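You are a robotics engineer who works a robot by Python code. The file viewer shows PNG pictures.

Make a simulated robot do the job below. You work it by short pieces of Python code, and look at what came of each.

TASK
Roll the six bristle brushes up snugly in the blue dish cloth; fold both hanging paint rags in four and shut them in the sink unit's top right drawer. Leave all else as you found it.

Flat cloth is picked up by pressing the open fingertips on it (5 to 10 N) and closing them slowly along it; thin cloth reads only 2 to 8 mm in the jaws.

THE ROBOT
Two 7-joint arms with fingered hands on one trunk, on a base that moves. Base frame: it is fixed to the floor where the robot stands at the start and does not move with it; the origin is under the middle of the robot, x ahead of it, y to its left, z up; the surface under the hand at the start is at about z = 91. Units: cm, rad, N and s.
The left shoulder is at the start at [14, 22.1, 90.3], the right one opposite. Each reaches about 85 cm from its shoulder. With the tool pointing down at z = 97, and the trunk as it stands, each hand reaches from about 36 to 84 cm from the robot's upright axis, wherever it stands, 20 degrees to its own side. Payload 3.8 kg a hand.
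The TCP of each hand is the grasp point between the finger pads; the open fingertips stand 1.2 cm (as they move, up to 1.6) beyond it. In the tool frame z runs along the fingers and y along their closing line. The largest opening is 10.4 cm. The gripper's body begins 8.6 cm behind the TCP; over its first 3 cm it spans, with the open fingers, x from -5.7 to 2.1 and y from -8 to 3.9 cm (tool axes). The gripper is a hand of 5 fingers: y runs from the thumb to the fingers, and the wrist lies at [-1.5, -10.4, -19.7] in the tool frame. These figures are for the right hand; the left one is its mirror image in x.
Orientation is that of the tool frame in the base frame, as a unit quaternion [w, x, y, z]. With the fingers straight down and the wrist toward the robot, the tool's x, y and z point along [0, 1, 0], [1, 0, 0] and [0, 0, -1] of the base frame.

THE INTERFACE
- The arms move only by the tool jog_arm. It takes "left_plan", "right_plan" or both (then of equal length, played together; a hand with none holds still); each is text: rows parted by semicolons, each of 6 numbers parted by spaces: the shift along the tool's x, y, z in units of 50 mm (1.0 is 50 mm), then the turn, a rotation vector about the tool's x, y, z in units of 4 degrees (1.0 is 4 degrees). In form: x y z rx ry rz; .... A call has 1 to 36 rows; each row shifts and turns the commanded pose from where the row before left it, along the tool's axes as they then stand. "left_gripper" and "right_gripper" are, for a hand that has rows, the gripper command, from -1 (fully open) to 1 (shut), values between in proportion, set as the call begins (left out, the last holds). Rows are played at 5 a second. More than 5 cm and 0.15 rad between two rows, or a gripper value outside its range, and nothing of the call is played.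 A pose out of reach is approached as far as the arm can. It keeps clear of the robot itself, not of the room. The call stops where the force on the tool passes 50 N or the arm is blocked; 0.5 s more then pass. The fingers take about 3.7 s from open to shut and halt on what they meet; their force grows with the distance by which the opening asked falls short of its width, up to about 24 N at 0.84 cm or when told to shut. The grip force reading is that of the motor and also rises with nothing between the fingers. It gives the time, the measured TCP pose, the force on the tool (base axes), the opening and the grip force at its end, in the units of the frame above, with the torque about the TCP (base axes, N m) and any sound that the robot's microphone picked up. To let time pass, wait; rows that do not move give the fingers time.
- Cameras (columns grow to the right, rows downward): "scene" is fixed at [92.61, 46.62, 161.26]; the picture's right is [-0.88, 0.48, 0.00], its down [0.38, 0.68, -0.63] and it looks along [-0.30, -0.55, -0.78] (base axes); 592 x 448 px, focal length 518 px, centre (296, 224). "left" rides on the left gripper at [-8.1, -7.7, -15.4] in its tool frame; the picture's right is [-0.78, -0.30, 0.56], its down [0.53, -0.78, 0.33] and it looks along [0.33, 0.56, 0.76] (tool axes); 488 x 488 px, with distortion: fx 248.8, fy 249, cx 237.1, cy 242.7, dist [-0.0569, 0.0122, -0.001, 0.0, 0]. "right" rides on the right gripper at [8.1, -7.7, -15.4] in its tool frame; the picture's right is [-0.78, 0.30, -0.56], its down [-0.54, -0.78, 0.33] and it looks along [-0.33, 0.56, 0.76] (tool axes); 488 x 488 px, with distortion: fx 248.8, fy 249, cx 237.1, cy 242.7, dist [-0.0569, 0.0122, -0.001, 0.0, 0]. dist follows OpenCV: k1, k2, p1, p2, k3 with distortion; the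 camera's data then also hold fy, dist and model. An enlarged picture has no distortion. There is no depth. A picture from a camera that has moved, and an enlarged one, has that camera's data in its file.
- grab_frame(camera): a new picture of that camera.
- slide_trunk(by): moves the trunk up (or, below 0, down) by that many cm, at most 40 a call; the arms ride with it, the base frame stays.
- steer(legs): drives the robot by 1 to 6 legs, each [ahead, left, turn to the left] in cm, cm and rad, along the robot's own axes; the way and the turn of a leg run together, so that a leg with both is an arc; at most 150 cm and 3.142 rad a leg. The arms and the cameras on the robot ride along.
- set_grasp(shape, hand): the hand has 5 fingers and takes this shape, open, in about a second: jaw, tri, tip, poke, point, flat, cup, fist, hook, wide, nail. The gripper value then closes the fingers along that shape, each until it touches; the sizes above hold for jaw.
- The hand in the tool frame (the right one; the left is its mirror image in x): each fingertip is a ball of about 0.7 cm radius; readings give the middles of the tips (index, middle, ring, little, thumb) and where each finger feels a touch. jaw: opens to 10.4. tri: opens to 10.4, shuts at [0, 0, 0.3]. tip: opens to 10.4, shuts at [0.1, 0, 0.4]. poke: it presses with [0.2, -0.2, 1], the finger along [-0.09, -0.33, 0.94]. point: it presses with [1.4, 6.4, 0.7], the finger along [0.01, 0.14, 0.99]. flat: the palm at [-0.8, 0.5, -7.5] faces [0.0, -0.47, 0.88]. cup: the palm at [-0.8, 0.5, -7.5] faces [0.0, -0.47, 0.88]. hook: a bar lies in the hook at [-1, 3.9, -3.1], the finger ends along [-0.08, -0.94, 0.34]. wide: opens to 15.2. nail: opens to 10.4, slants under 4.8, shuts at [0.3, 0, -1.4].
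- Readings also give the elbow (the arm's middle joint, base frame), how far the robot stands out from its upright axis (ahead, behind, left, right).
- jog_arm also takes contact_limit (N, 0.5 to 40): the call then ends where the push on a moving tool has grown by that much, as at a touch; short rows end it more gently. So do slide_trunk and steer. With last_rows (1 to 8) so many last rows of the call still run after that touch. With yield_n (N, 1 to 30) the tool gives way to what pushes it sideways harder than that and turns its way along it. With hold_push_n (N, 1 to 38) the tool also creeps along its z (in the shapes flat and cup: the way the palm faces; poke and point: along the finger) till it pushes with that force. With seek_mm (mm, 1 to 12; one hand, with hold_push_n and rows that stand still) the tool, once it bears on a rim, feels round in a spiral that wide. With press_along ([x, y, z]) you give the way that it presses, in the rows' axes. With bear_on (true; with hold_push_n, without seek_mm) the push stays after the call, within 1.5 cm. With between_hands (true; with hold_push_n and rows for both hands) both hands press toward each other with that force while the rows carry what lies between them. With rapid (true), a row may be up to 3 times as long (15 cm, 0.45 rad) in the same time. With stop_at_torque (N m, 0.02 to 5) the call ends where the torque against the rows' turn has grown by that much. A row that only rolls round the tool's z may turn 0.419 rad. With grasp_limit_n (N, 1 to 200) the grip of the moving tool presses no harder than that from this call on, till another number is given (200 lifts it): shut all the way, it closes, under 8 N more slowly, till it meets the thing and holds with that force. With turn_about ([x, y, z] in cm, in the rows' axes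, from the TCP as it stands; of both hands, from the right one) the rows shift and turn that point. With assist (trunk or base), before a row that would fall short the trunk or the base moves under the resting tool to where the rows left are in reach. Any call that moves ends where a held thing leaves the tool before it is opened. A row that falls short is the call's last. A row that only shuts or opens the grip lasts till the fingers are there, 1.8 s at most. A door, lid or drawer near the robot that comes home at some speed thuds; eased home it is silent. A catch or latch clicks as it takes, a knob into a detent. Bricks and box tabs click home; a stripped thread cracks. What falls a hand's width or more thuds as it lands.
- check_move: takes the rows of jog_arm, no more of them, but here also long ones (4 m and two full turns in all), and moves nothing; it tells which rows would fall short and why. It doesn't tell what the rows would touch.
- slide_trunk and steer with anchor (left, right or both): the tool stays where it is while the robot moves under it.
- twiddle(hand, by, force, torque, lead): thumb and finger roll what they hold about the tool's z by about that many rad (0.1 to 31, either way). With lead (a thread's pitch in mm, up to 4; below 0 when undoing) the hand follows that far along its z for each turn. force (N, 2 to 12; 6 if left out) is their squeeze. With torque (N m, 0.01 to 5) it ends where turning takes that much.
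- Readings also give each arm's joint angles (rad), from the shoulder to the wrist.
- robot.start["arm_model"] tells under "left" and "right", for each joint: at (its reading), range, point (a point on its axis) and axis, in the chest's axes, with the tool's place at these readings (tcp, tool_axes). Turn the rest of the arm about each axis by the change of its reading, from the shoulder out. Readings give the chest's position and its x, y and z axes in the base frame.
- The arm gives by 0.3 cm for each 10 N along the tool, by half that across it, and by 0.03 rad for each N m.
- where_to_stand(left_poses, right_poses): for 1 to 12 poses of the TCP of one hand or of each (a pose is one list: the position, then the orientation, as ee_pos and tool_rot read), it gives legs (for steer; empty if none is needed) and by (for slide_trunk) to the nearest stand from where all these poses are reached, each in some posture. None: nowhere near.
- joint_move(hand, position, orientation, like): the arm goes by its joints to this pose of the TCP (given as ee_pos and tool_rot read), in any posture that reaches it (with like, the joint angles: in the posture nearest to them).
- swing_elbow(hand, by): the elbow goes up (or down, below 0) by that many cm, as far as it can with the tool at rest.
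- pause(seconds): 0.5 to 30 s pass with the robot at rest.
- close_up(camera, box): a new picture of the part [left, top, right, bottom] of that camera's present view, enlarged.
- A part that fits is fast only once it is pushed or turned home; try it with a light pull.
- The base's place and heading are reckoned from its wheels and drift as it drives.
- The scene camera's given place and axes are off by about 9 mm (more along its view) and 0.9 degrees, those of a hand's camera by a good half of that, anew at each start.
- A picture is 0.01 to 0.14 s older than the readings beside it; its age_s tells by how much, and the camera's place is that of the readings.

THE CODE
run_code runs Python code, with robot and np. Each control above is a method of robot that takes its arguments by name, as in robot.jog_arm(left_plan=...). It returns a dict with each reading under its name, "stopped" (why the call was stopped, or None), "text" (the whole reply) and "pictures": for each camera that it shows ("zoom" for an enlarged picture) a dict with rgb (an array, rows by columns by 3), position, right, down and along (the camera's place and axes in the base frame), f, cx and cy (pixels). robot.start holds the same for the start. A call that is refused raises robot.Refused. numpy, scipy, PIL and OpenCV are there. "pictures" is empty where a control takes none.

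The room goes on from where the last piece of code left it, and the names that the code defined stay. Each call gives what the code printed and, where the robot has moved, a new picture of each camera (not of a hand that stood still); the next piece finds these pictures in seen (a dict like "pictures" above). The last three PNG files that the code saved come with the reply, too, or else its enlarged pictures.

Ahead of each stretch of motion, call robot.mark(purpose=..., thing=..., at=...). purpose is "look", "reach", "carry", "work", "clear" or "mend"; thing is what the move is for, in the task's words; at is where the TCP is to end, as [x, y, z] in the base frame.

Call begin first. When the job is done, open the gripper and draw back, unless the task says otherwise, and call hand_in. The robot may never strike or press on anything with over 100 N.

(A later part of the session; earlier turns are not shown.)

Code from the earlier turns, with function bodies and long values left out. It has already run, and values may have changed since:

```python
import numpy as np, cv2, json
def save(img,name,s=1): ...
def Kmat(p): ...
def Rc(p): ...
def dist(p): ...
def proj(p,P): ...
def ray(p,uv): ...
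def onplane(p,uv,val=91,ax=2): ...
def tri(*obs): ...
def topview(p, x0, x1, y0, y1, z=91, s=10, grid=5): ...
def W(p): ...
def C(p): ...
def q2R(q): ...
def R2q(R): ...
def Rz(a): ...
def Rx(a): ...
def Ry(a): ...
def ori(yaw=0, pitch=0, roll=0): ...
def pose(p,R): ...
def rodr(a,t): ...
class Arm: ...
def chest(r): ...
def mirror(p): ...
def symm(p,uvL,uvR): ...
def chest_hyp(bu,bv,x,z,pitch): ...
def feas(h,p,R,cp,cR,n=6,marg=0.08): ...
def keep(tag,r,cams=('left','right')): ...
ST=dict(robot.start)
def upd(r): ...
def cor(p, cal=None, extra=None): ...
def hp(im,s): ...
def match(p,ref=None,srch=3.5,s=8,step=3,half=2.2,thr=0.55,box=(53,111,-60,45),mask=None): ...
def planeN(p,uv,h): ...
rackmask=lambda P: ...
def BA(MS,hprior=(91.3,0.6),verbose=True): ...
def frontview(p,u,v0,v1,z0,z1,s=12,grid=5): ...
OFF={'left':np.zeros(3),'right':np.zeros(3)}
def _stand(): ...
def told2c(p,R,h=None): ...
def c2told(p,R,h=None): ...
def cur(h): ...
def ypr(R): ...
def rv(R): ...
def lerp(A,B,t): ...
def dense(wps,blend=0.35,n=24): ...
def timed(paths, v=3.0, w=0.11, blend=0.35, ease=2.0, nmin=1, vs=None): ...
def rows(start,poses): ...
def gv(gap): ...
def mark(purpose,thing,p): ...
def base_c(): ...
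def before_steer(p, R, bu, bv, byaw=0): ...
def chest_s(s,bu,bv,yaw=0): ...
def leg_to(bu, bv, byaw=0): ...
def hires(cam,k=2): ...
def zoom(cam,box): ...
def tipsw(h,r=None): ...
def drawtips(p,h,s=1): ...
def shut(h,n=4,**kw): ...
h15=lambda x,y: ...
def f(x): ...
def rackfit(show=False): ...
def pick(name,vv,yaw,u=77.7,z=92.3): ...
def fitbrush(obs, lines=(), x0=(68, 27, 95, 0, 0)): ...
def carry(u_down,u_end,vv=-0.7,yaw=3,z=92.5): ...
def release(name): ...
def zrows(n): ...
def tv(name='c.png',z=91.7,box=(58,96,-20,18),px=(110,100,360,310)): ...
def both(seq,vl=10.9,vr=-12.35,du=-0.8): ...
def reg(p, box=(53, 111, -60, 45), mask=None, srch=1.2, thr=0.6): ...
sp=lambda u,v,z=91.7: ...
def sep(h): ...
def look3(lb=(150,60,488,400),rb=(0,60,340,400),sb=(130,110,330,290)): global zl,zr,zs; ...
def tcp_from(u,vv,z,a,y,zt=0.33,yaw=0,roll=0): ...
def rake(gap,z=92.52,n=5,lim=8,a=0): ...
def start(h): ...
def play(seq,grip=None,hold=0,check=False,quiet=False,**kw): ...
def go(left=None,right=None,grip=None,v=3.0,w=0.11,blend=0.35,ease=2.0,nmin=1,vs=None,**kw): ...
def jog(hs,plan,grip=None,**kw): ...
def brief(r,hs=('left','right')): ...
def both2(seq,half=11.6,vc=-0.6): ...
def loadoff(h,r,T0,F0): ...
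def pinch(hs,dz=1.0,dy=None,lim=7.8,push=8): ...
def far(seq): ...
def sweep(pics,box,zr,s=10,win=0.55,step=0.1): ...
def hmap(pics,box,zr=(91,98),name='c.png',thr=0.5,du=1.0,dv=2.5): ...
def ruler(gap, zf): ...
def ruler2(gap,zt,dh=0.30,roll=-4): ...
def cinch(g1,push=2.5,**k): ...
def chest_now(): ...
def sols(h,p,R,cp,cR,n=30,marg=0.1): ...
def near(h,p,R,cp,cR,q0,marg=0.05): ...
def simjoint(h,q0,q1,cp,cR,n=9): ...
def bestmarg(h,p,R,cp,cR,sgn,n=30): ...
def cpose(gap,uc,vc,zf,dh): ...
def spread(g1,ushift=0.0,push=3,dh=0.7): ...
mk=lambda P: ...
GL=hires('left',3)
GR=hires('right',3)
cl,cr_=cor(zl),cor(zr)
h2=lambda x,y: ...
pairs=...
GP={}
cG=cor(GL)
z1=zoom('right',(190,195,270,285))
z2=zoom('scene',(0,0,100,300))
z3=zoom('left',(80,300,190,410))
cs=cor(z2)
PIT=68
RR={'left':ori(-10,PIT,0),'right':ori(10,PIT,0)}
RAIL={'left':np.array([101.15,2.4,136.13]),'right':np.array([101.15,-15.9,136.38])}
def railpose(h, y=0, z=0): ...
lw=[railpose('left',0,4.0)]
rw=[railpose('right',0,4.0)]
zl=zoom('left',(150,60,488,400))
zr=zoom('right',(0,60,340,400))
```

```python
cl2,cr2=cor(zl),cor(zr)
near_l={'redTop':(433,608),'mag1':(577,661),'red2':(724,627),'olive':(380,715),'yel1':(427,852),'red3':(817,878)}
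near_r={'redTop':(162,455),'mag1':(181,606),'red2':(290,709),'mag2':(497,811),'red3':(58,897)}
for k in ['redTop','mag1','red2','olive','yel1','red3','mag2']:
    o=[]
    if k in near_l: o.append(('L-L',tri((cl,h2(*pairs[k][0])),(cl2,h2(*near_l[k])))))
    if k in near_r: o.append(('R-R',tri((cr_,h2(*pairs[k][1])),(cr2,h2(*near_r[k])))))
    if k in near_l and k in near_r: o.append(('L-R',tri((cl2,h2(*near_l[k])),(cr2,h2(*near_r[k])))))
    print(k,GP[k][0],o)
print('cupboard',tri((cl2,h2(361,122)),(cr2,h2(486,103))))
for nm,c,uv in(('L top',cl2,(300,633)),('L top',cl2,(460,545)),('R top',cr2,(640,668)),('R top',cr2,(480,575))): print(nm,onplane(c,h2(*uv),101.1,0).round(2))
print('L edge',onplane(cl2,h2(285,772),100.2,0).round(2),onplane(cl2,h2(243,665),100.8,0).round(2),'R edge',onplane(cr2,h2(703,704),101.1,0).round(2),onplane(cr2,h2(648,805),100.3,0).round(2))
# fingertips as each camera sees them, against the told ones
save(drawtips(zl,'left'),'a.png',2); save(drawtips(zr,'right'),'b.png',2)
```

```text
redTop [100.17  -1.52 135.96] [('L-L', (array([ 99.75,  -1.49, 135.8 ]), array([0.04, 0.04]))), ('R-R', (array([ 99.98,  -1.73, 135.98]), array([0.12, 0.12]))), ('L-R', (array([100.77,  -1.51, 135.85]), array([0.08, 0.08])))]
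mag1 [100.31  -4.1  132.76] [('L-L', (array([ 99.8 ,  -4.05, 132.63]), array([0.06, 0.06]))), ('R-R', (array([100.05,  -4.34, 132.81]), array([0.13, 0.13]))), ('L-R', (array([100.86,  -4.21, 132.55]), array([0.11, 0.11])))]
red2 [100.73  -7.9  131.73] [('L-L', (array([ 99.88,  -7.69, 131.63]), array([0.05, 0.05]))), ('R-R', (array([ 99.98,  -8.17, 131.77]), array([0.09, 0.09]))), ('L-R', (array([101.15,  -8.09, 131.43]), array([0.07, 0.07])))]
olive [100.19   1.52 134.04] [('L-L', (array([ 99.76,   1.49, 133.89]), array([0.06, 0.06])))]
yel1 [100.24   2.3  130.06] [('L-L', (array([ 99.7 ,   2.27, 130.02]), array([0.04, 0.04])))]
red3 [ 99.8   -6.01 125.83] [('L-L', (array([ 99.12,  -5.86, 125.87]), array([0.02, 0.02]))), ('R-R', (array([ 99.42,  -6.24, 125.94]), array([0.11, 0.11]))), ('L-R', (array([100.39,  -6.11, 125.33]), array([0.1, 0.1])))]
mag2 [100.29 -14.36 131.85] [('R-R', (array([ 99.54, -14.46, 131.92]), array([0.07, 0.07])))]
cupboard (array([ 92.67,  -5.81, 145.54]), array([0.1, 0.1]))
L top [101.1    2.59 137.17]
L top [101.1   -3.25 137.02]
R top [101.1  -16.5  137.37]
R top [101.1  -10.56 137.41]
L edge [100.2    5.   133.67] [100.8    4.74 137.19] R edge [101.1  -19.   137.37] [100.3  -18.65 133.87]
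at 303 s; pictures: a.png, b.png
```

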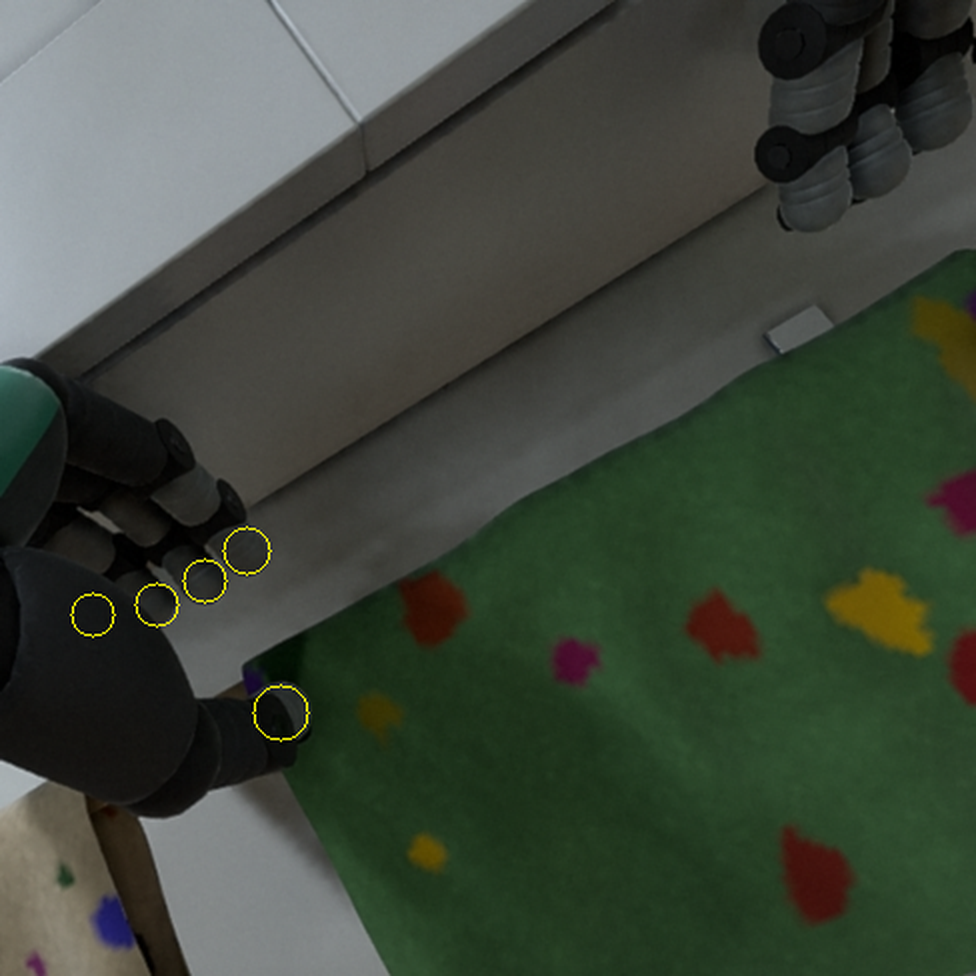

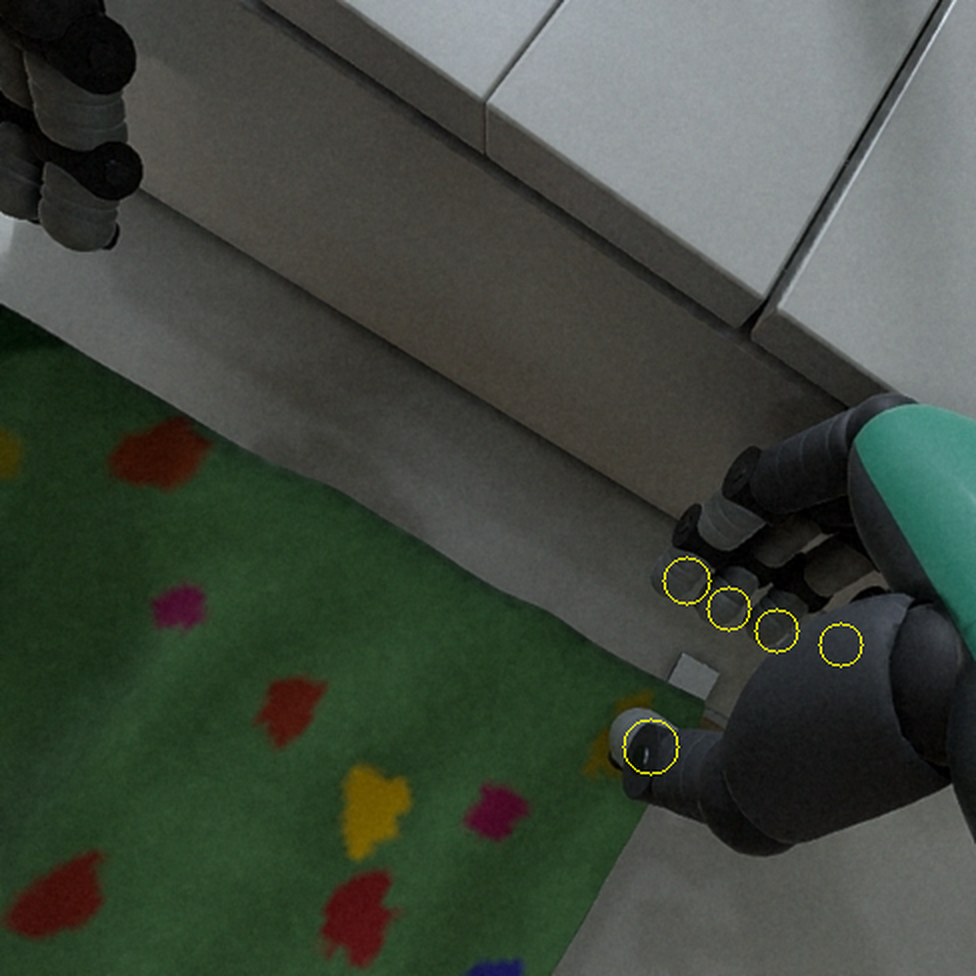

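```python
RAIL['left'][0]=100.8; RAIL['right'][0]=100.85; RAIL['right'][1]=-16.0
HS=('left','right')
mark('reach','green paint rag',railpose('left',0.9,-0.9)[0])
wp={h:[railpose(h,0.05,0.3),railpose(h,0.35,-0.9)] for h in HS}
r=go(left=wp['left'],right=wp['right'],v=1.0,ease=1.5,contact_limit=5,quiet=True); brief(r)
F0={h:C(ST[h+'_contact_force']) for h in HS}
r=play({h:[railpose(h,y,-0.9) for y in (0.55,0.75,0.9)] for h in HS},hold=3,hold_push_n=2.5,press_along=[0,-1,0])
def railrel(h):
    p,R=cur(h); d=RAIL[h]-p; d[1]-=0; x=R.T@d; t=R.T@np.array([0,1.,0]); x=x-t*x[0]/t[0]; return np.round([x[1],x[2]-0.35],2)
for h in HS: print(h,'rail in tool (y,z)',railrel(h),'dF tool',(cur(h)[1].T@(C(ST[h+'_contact_force'])-F0[h])).round(1),ST[h+'_fingertips'])
zl=zoom('left',(150,160,330,400)); zr=zoom('right',(150,160,330,400)); save(zl['rgb'],'a.png',1.6); save(zr['rgb'],'b.png',1.6)
```

```text
stopped: None t 305.5
  left uvz [101.18   2.33 135.6 ] ypr [-9.6 68.2  0.1] F [ 0.2 -0.4  0. ] gap 3.26 grip 0.0 q [ 1.64  0.25 -1.09  1.08 -0.12 -0.59  1.23]
  right uvz [101.23 -16.   135.93] ypr [10.1 68.1  0.1] F [-0.2  0.2 -0.1] gap 3.26 grip 0.1 q [ 1.82  0.62 -1.43  1.2   0.   -0.41  1.5 ]
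stopped: None t 307.3
  left uvz [101.03   2.42 134.93] ypr [-9.6 68.2  0.1] F [ 2.4 -0.4  3.4] gap 3.29 grip 0.2 q [ 1.62  0.26 -1.09  1.11 -0.14 -0.6   1.24]
  right uvz [100.86 -16.07 134.96] ypr [10.1 68.1  0.1] F [1.8 0.6 2.2] gap 3.43 grip 0.2 q [ 1.79  0.64 -1.41  1.24 -0.03 -0.43  1.51]
   > left_mean force: [1.69, -0.58, 2.89]
   > right_mean force: [1.23, -0.1, 1.54]
left rail in tool (y,z) [ 1.03 -1.01] dF tool [0.3 4.  0.8] [[-0.62, 2.56, 0.37], [1.1, 2.43, 0.38], [2.74, 2.47, 0.05], [4.28, 2.65, -1.2], [0.01, -2.42, 0.21]]
right rail in tool (y,z) [ 1.31 -0.89] dF tool [0.1 2.9 1.1] [[0.59, 2.6, 0.39], [-1.11, 2.44, 0.4], [-2.74, 2.47, 0.03], [-4.25, 2.56, -1.19], [0.01, -2.45, 0.33]]
at 308 s; pictures: scene, right, left, a.png, b.png
```

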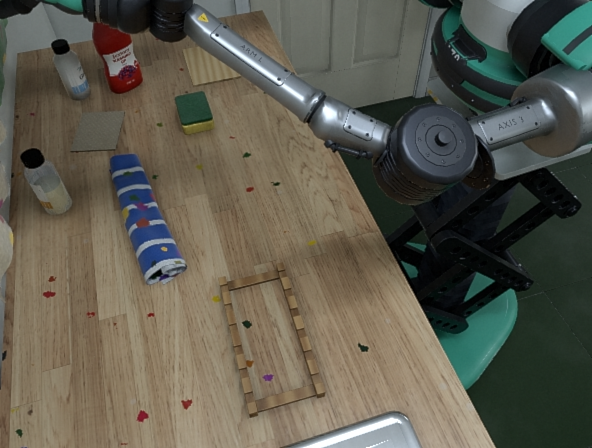

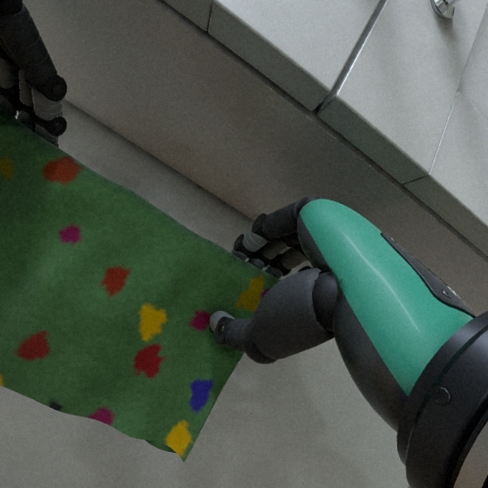

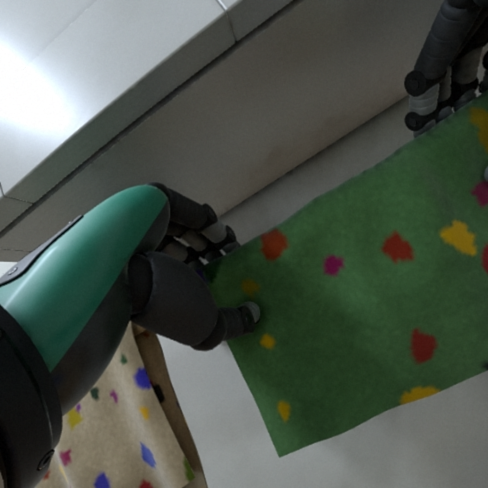

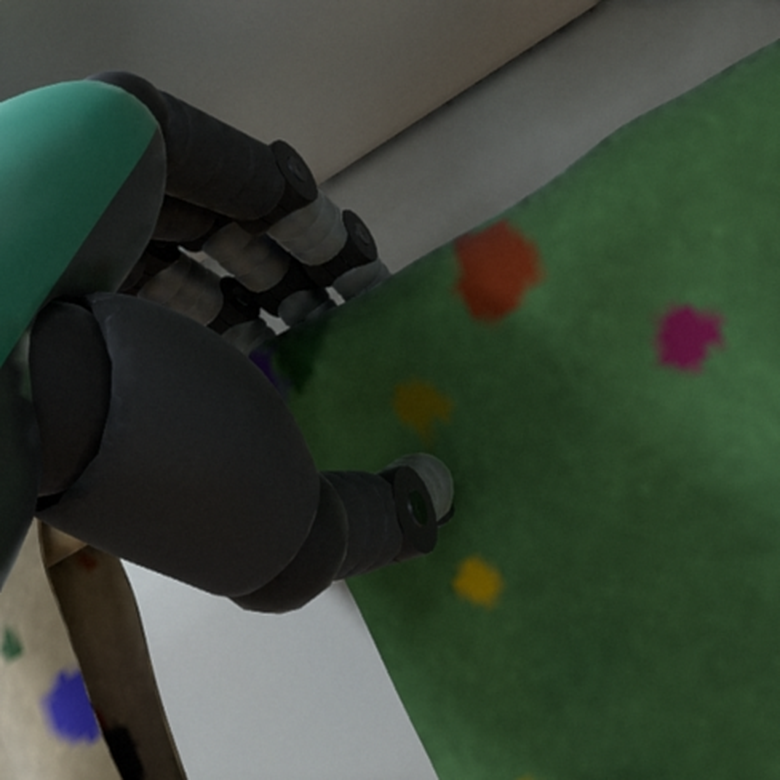

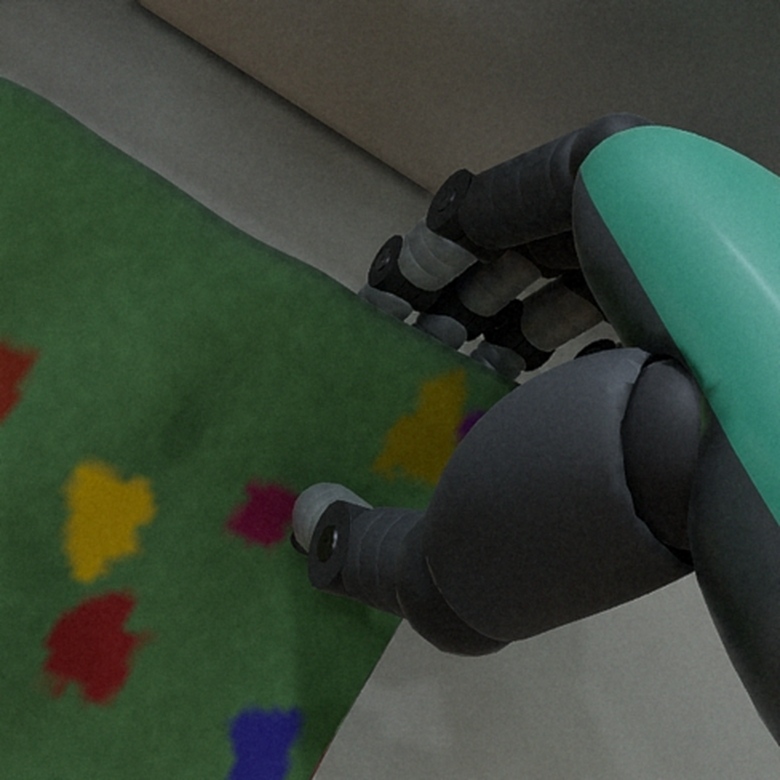

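```python
def toolseq(h,steps):
    p,R=cur(h); return [(p+R@np.array([0,y,z]),R) for y,z in steps]
mark('work','green paint rag',cur('left')[0])
r=play({h:toolseq(h,[(0.12,-0.2),(0.22,-0.42),(0.28,-0.62),(0.3,-0.75)]) for h in HS},hold=1,hold_push_n=2.5,press_along=[0,-1,0])
for h in HS: print(h,'rail in tool (y,z)',railrel(h),'dF tool',(cur(h)[1].T@(C(ST[h+'_contact_force'])-F0[h])).round(1),ST[h+'_fingertips'][0])
r=play({h:toolseq(h,[(0.1,0),(0.4,0),(0.7,0),(0.88,0)]) for h in HS},grip={h:0 for h in HS},hold=3,grasp_limit_n=10)
for h in HS: print(h,'rail in tool (y,z)',railrel(h),'dF tool',(cur(h)[1].T@(C(ST[h+'_contact_force'])-F0[h])).round(1),ST[h+'_fingertips'],sep(h))
zl=zoom('left',(150,160,330,400)); zr=zoom('right',(150,160,330,400)); save(zl['rgb'],'a.png',1.6); save(zr['rgb'],'b.png',1.6)
```

```text
stopped: None t 309.1
  left uvz [100.33   2.39 135.6 ] ypr [-9.8 68.3  0.1] F [ 1.1 -0.1  3.3] gap 3.22 grip 0.0 q [ 1.62  0.28 -1.08  1.14 -0.12 -0.62  1.22]
  right uvz [100.29 -16.17 135.58] ypr [10.  68.1  0.1] F [ 2.5 -0.1  3.2] gap 3.41 grip 0.1 q [ 1.81  0.66 -1.42  1.27 -0.   -0.44  1.49]
left rail in tool (y,z) [ 0.67 -0.11] dF tool [ 0.5  3.4 -0.4] [-0.61, 2.16, 0.36]
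right rail in tool (y,z) [ 0.95 -0.12] dF tool [-0.7  4.   1.2] [0.65, 2.28, 0.34]
   (aim and place differ by 0.34 right )
stopped: None t 311.1
  left uvz [100.03   2.27 136.8 ] ypr [-9.9 68.5  0.2] F [-7.2  0.2  2. ] gap 0.36 grip 4.8 q [ 1.65  0.26 -1.08  1.12 -0.09 -0.61  1.2 ]
  right uvz [100.29 -16.01 136.43] ypr [10.1 68.3 -0.2] F [ 1.3 -0.  -0.4] gap 1.42 grip 8.0 q [ 1.83  0.64 -1.42  1.24  0.03 -0.42  1.48]
   > left_mean force: [-3.02, 1.02, 3.04]
   > left_touch: [-, -, [3.03, 0.2, 0.55], -, [0.16, -0.7, 0.89]]
   > right_mean force: [0.34, -0.3, 1.28]
   > right_touch: [-, -, -, -, [-0.13, -0.57, 0.51]]
left rail in tool (y,z) [-0.34  0.62] dF tool [-0.7 -0.8 -7.6] [[-0.59, 0.63, 0.39], [0.95, 0.9, 0.41], [2.71, 0.47, 0.05], [4.29, 0.6, -1.2], [0.06, -0.91, 0.31]] [1.67 2.02]
right rail in tool (y,z) [0.17 0.2 ] dF tool [-0.5  0.3  1.5] [[0.56, 2.15, 0.35], [-1.21, 1.56, 0.64], [-2.78, 1.49, 0.1], [-4.23, 1.32, -1.17], [0.04, -1.16, 0.35]] [3.35 3.01]
at 311 s; pictures: scene, right, left, a.png, b.png
```

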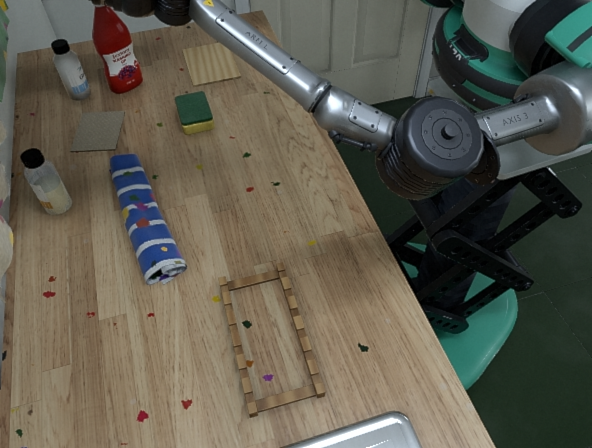

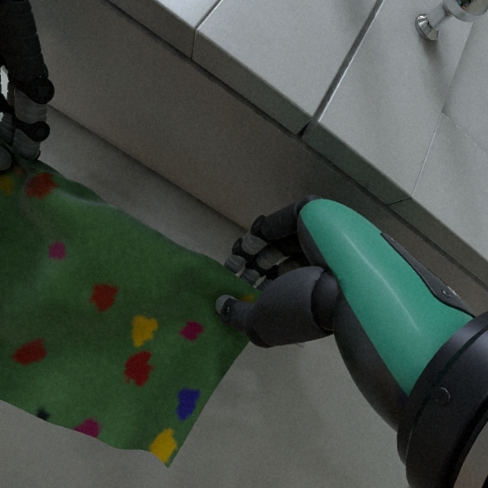

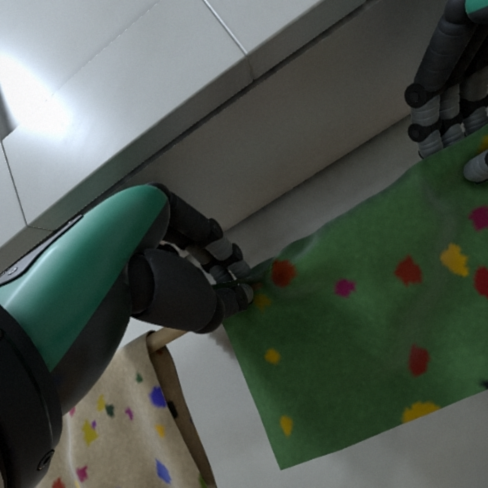

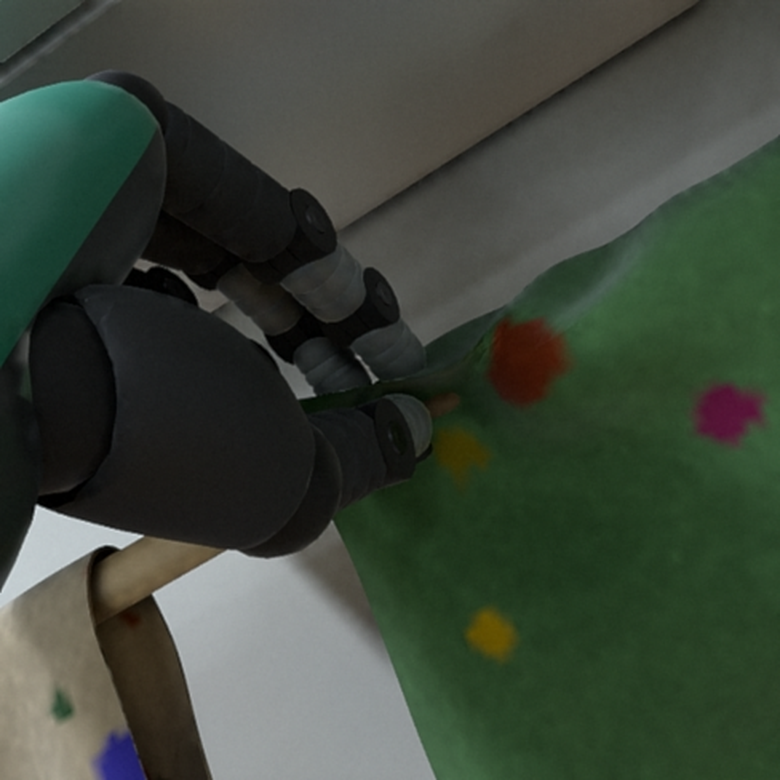

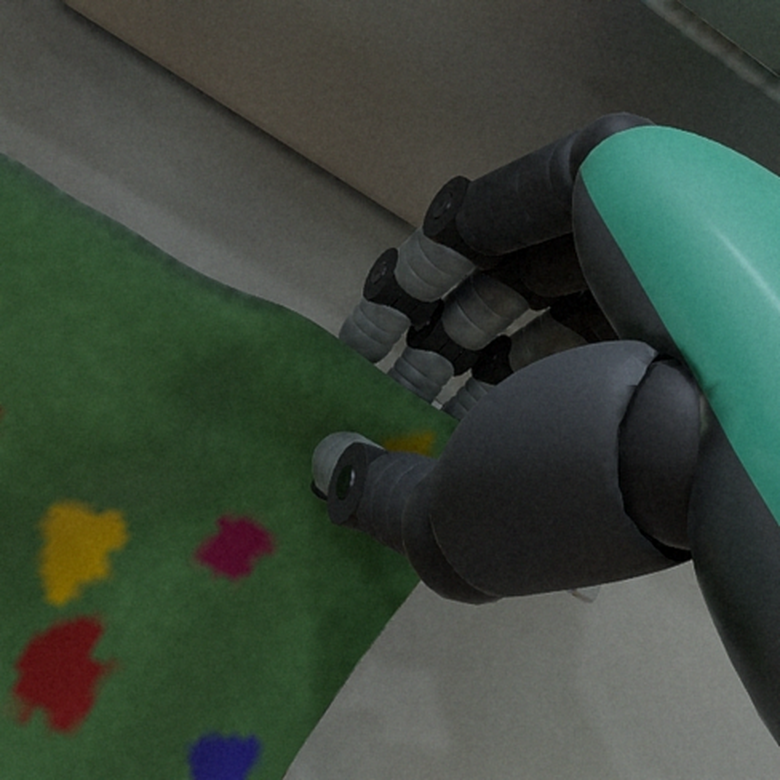

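```python
zr_=np.r_[np.arange(0.12,0.6,0.12),np.arange(0.6,1.62,0.075)]; n=len(zr_)
zl_=np.minimum(0.25+0.7*np.arange(n)/(n-1),0.12*(1+np.arange(n)))
pL,RL_=cur('left'); pR,RR_=start('right')
seq={'left':[(pL+RL_@np.array([0,-0.1*min(1,z/0.3),-z]),RR['left']) for z in zl_],'right':[(pR+RR_@np.array([0,0.1*min(1,z),-z]),RR['right']) for z in zr_]}
r=play(seq,grip={h:0 for h in HS},hold=1,grasp_limit_n=12)
for h in HS: print(h,'rail in tool (y,z)',railrel(h),'dF tool',(cur(h)[1].T@(C(ST[h+'_contact_force'])-F0[h])).round(1),ST[h+'_fingertips'],sep(h))
zl=zoom('left',(150,160,330,400)); zr=zoom('right',(150,160,330,400)); save(zl['rgb'],'a.png',1.6); save(zr['rgb'],'b.png',1.6)
```

```text
stopped: None t 316.8
  left uvz [ 99.13   2.46 137.01] ypr [-10.   67.8   0.2] F [-0.1 -1.   0.1] gap 0.07 grip 12.2 q [ 1.65  0.3  -1.08  1.19 -0.05 -0.65  1.17]
  right uvz [ 99.06 -16.37 137.1 ] ypr [ 9.7 67.8  0.1] F [-0.1  0.9  0.5] gap 0.65 grip 12.4 q [ 1.86  0.69 -1.44  1.32  0.09 -0.47  1.44]
left rail in tool (y,z) [-0.17  1.55] dF tool [-0.7  0.  -0.2] [[-0.59, 0.63, 0.39], [1.07, 0.71, 0.43], [2.83, 0.13, -0.1], [4.31, 0.37, -1.16], [0.1, -0.68, 0.28]] [1.48 1.7 ]
right rail in tool (y,z) [0.02 1.6 ] dF tool [0.7 0.7 0. ] [[0.54, 1.69, 0.25], [-1.16, 0.91, 0.45], [-2.68, 1.08, -0.11], [-4.13, 1.56, -1.29], [0.08, -0.11, 0.18]] [1.86 1.63]
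at 317 s; pictures: scene, right, left, a.png, b.png
```

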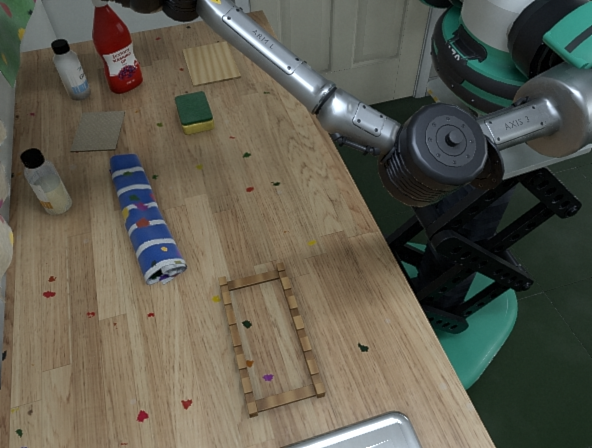

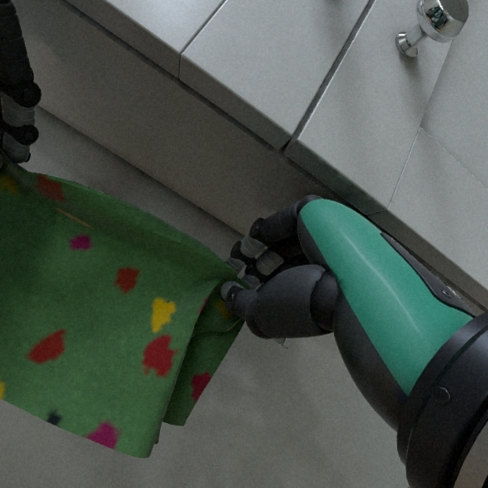

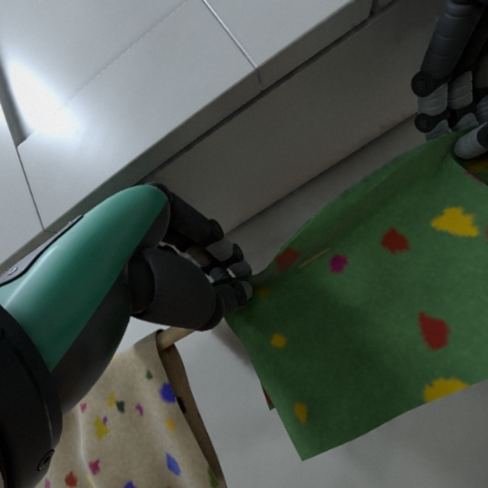

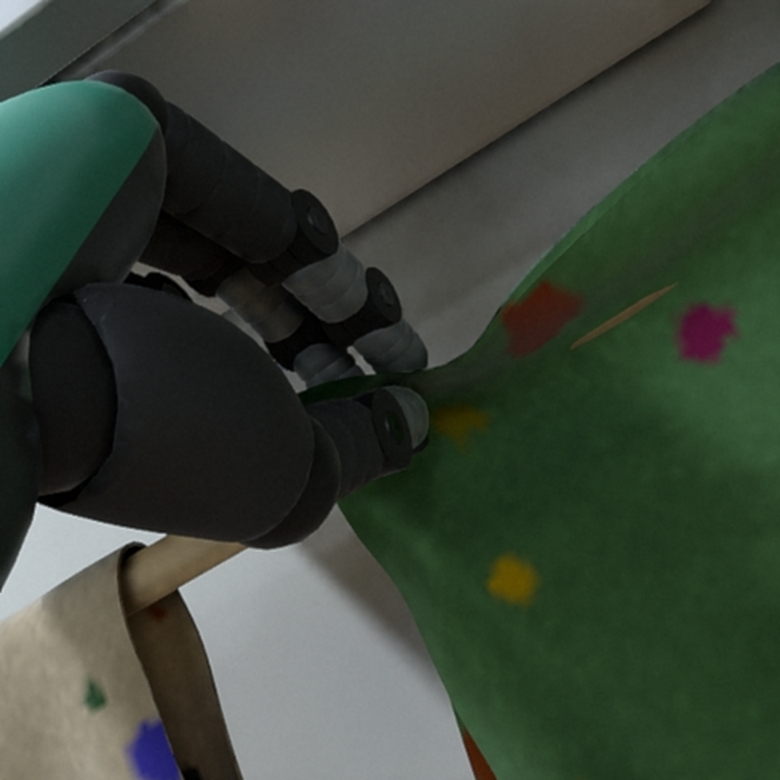

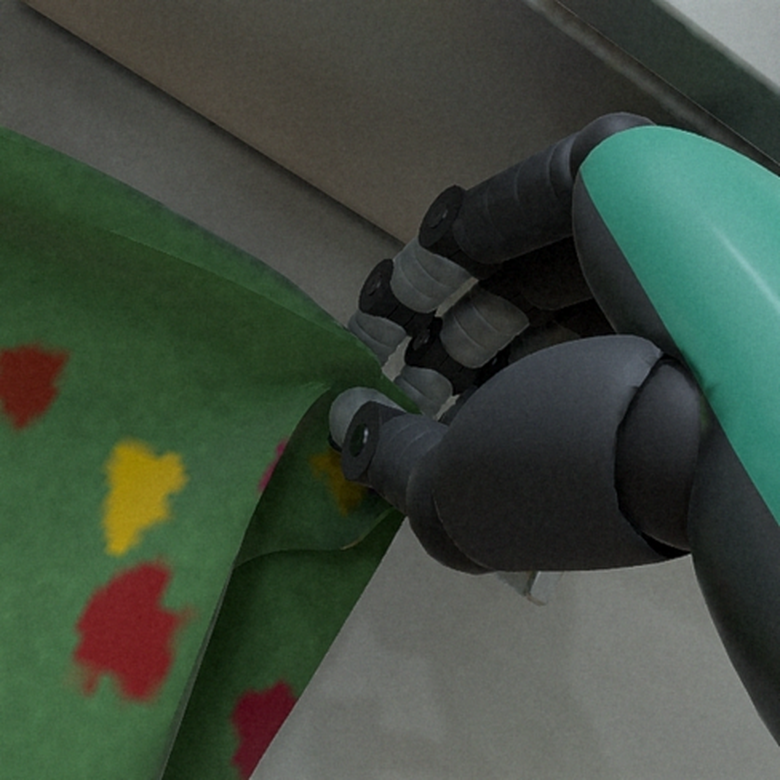

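```python
mark('carry','green paint rag',(71,2.3,93.5))
def both(u,vc,z,pit,half=9.25,yaw=10,dz=0.15):
    return {'left':(np.array([u,vc+half,z]),ori(-yaw,pit,0)),'right':(np.array([u,vc-half,z+dz]),ori(yaw,pit,0))}
def go2(wps,**kw): return go(left=[w['left'] for w in wps],right=[w['right'] for w in wps],**kw)
wps=[both(95,-6.95,136.6,68),both(86,-6.95,133.0,62),both(83,-6.95,127,55)]
go2(wps,check=True)
r=go2(wps,v=1.5,ease=3,hold=2)
print({h:sep(h) for h in HS})
```

```text
check 9 rows: every row is in reach
stopped: None t 321.2
  left uvz [ 83.08   2.42 126.97] ypr [-10.2  54.8   0.1] F [ 0.1 -0.6  0. ] gap 0.07 grip 11.9 q [ 1.48  0.61 -1.09  2.    0.14 -1.2   1.15]
  right uvz [ 83.22 -16.23 127.16] ypr [ 9.8 54.9  0.1] F [-0.2  0.5 -0.6] gap 0.48 grip 12.0 q [ 1.88  1.12 -1.52  2.1   0.32 -0.84  1.37]
   > left_mean force: [-0.01, -0.57, 0.06]
   > right_mean force: [0.06, 0.35, -0.58]
{'left': array([1.48, 1.7 ]), 'right': array([1.6 , 1.56])}
at 321 s; pictures: scene, right, left
```

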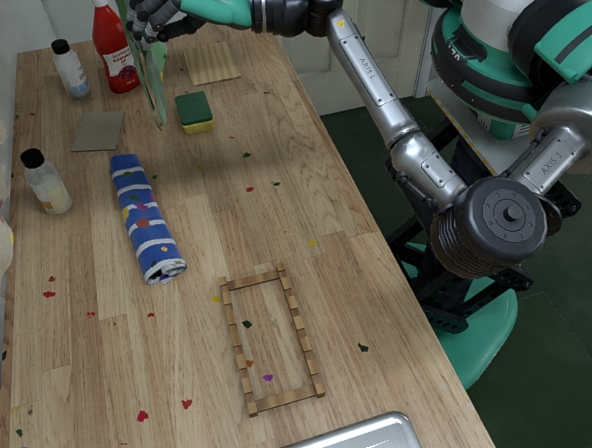

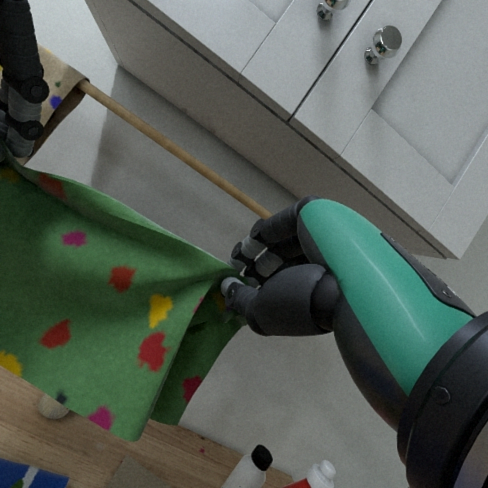

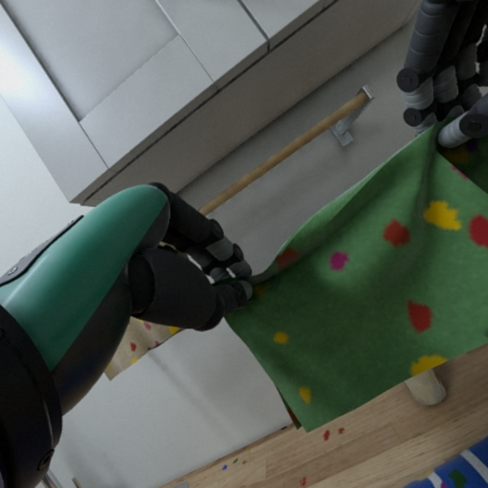

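```python
zr=zoom('right',(60,230,300,470)); save(zr['rgb'],'a.png',2)
zl=zoom('left',(220,90,488,450)); save(zl['rgb'],'b.png',2)
zs=zoom('scene',(100,0,220,140)); save(zs['rgb'],'c.png',1.7)
```

```text
at 323 s; pictures: a.png, b.png, c.png
```

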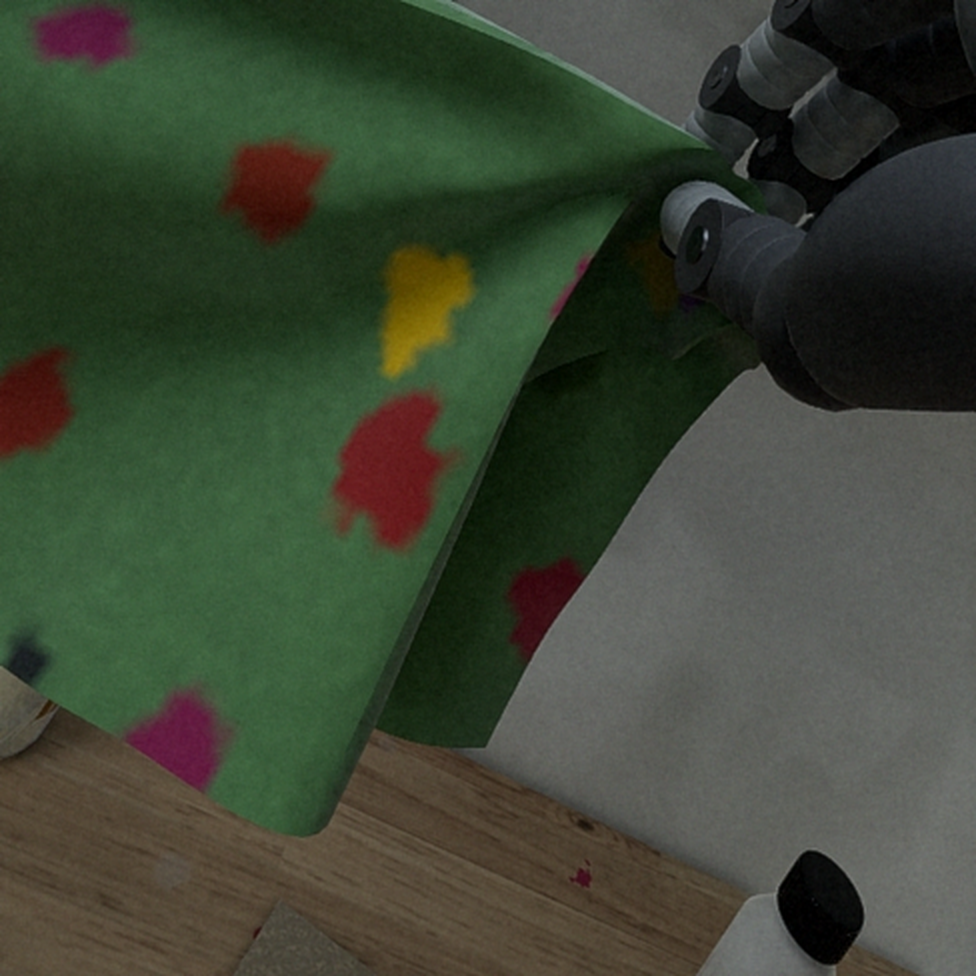

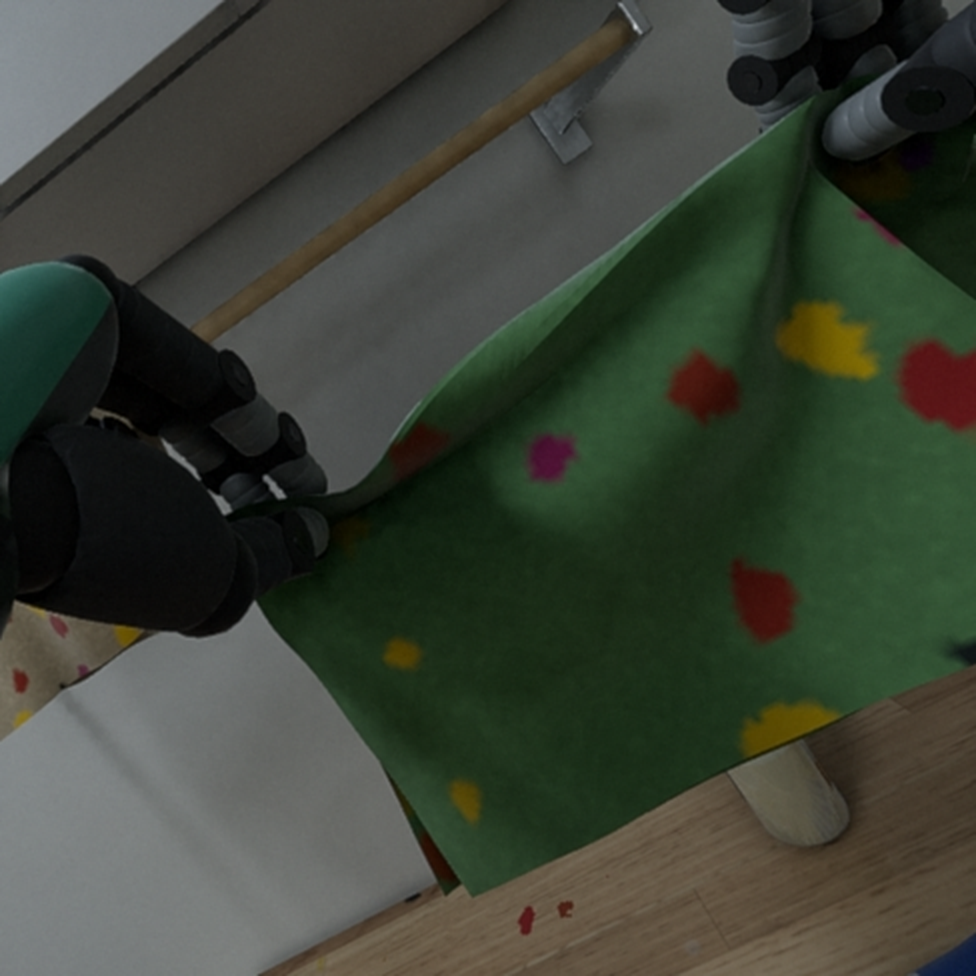

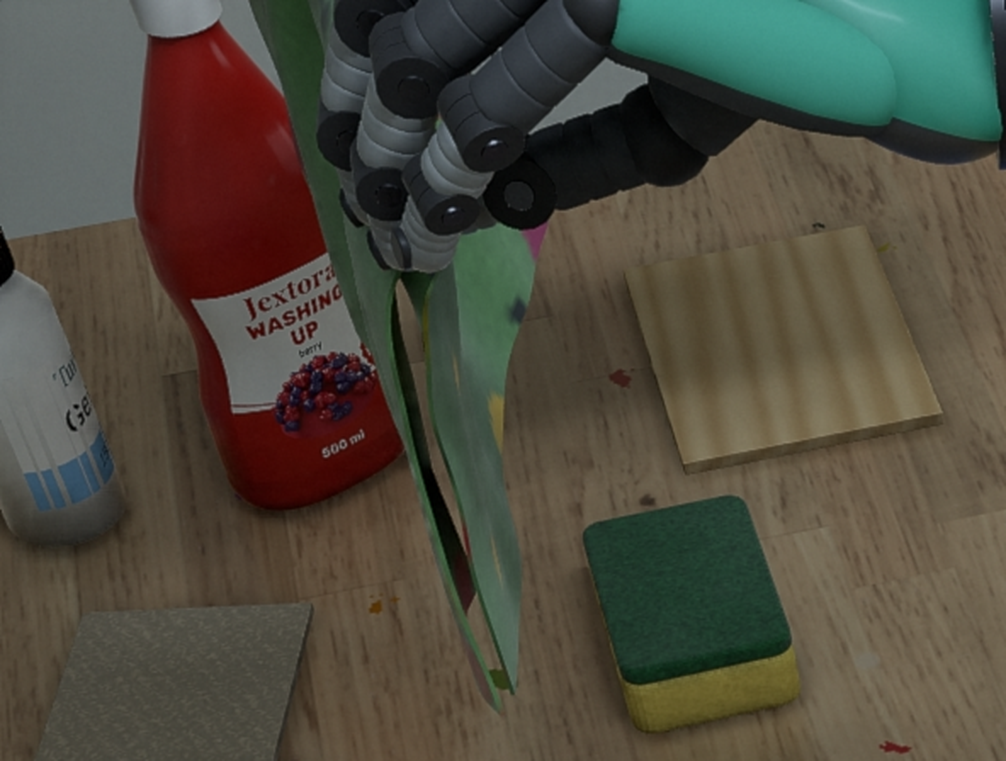

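```python
def tw(w,a,b=0):
    w=dict(w); w['right']=(w['right'][0],w['right'][1]@Rz(-a)); w['left']=(w['left'][0],w['left'][1]@Rz(b)); return w
wps=[tw(both(84,-4.5,112,30,half=9.2,yaw=8),22,8)]
go2(wps,check=True)
r=go2(wps,v=2.0,ease=2.5,hold=2)
print({h:sep(h) for h in HS})
zr=zoom('right',(0,200,320,488)); save(zr['rgb'],'a.png',2)
zs=zoom('scene',(90,40,250,220)); save(zs['rgb'],'c.png',1.7)
```

```text
check 8 rows: every row is in reach
stopped: None t 325.6
  left uvz [ 83.98   4.83 111.94] ypr [-15.   29.4   4.2] F [ 0.6 -0.1  0.3] gap 0.07 grip 12.2 q [ 1.42  0.68 -1.19  1.9   0.52 -1.15  0.94]
  right uvz [ 84.15 -13.71 112.08] ypr [ 27.2  28.1 -10.4] F [-0.2 -0.6 -1. ] gap 0.48 grip 12.0 q [ 1.92  1.   -1.75  1.91  0.9  -0.64  0.73]
   > left_mean force: [0.55, -0.12, 0.03]
   > right_mean force: [0.07, -0.58, -1.02]
{'left': array([1.48, 1.7 ]), 'right': array([1.59, 1.52])}
at 326 s; pictures: scene, right, left, a.png, c.png
```

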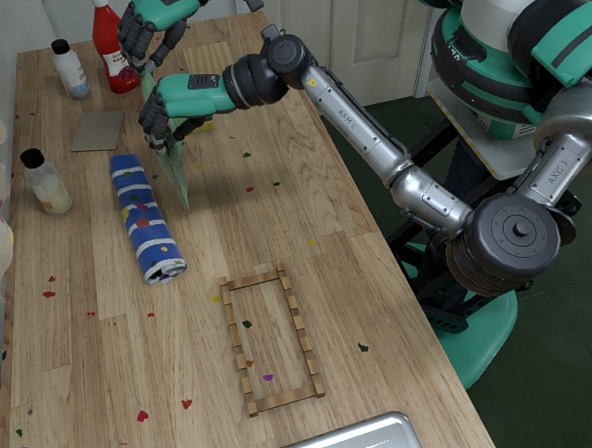

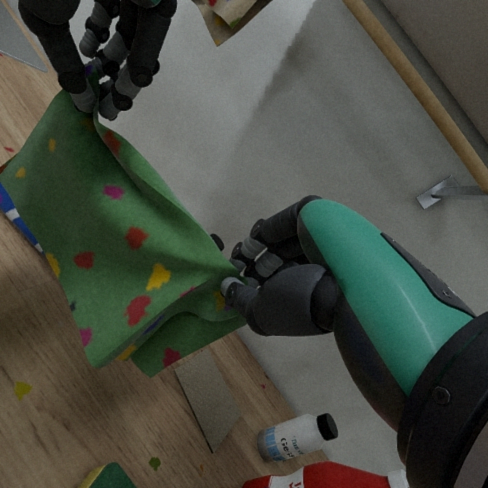

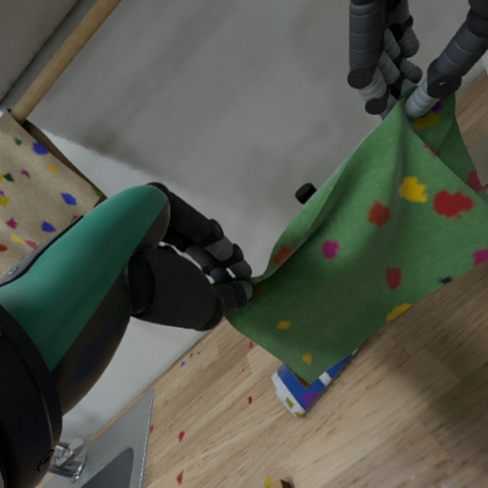

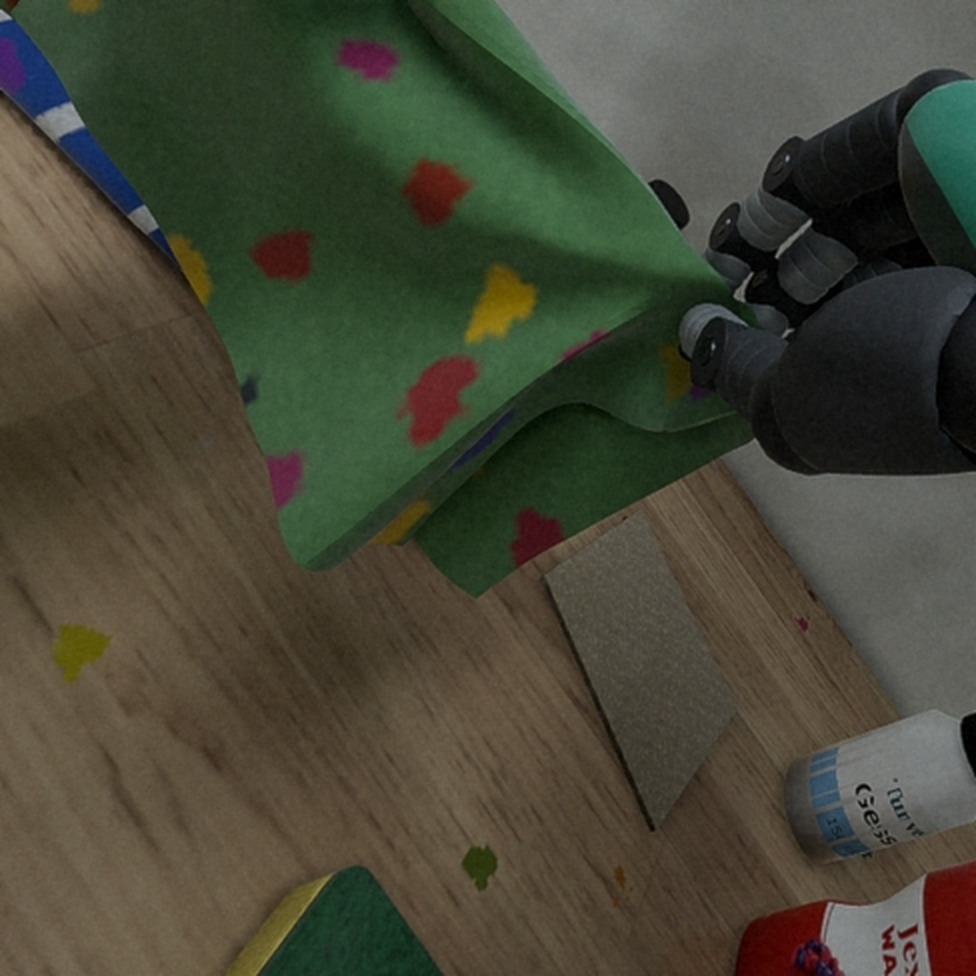

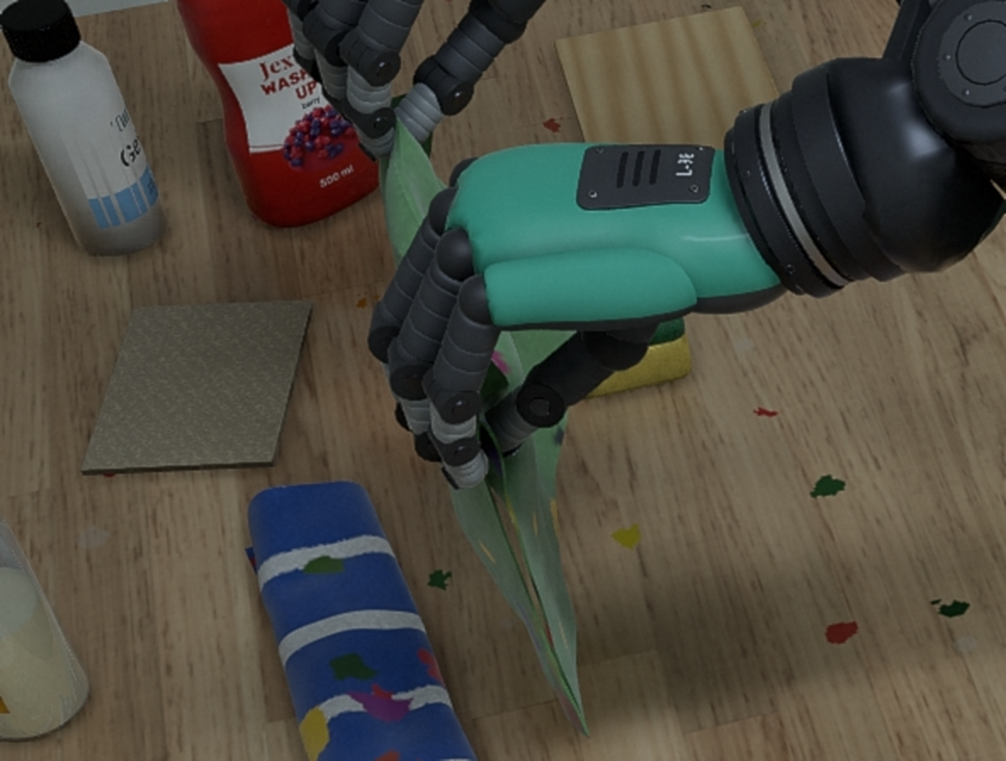

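```python
pl=hires('left',2); pr=hires('right',2)
cl,cr_=cor(pl),cor(pr); cs=cor(zs)
save(pl['rgb'][150:900,400:],'a.png',1.3); save(pr['rgb'][100:850,:600],'b.png',1.3)
```

```text
at 326 s; pictures: a.png, b.png
```

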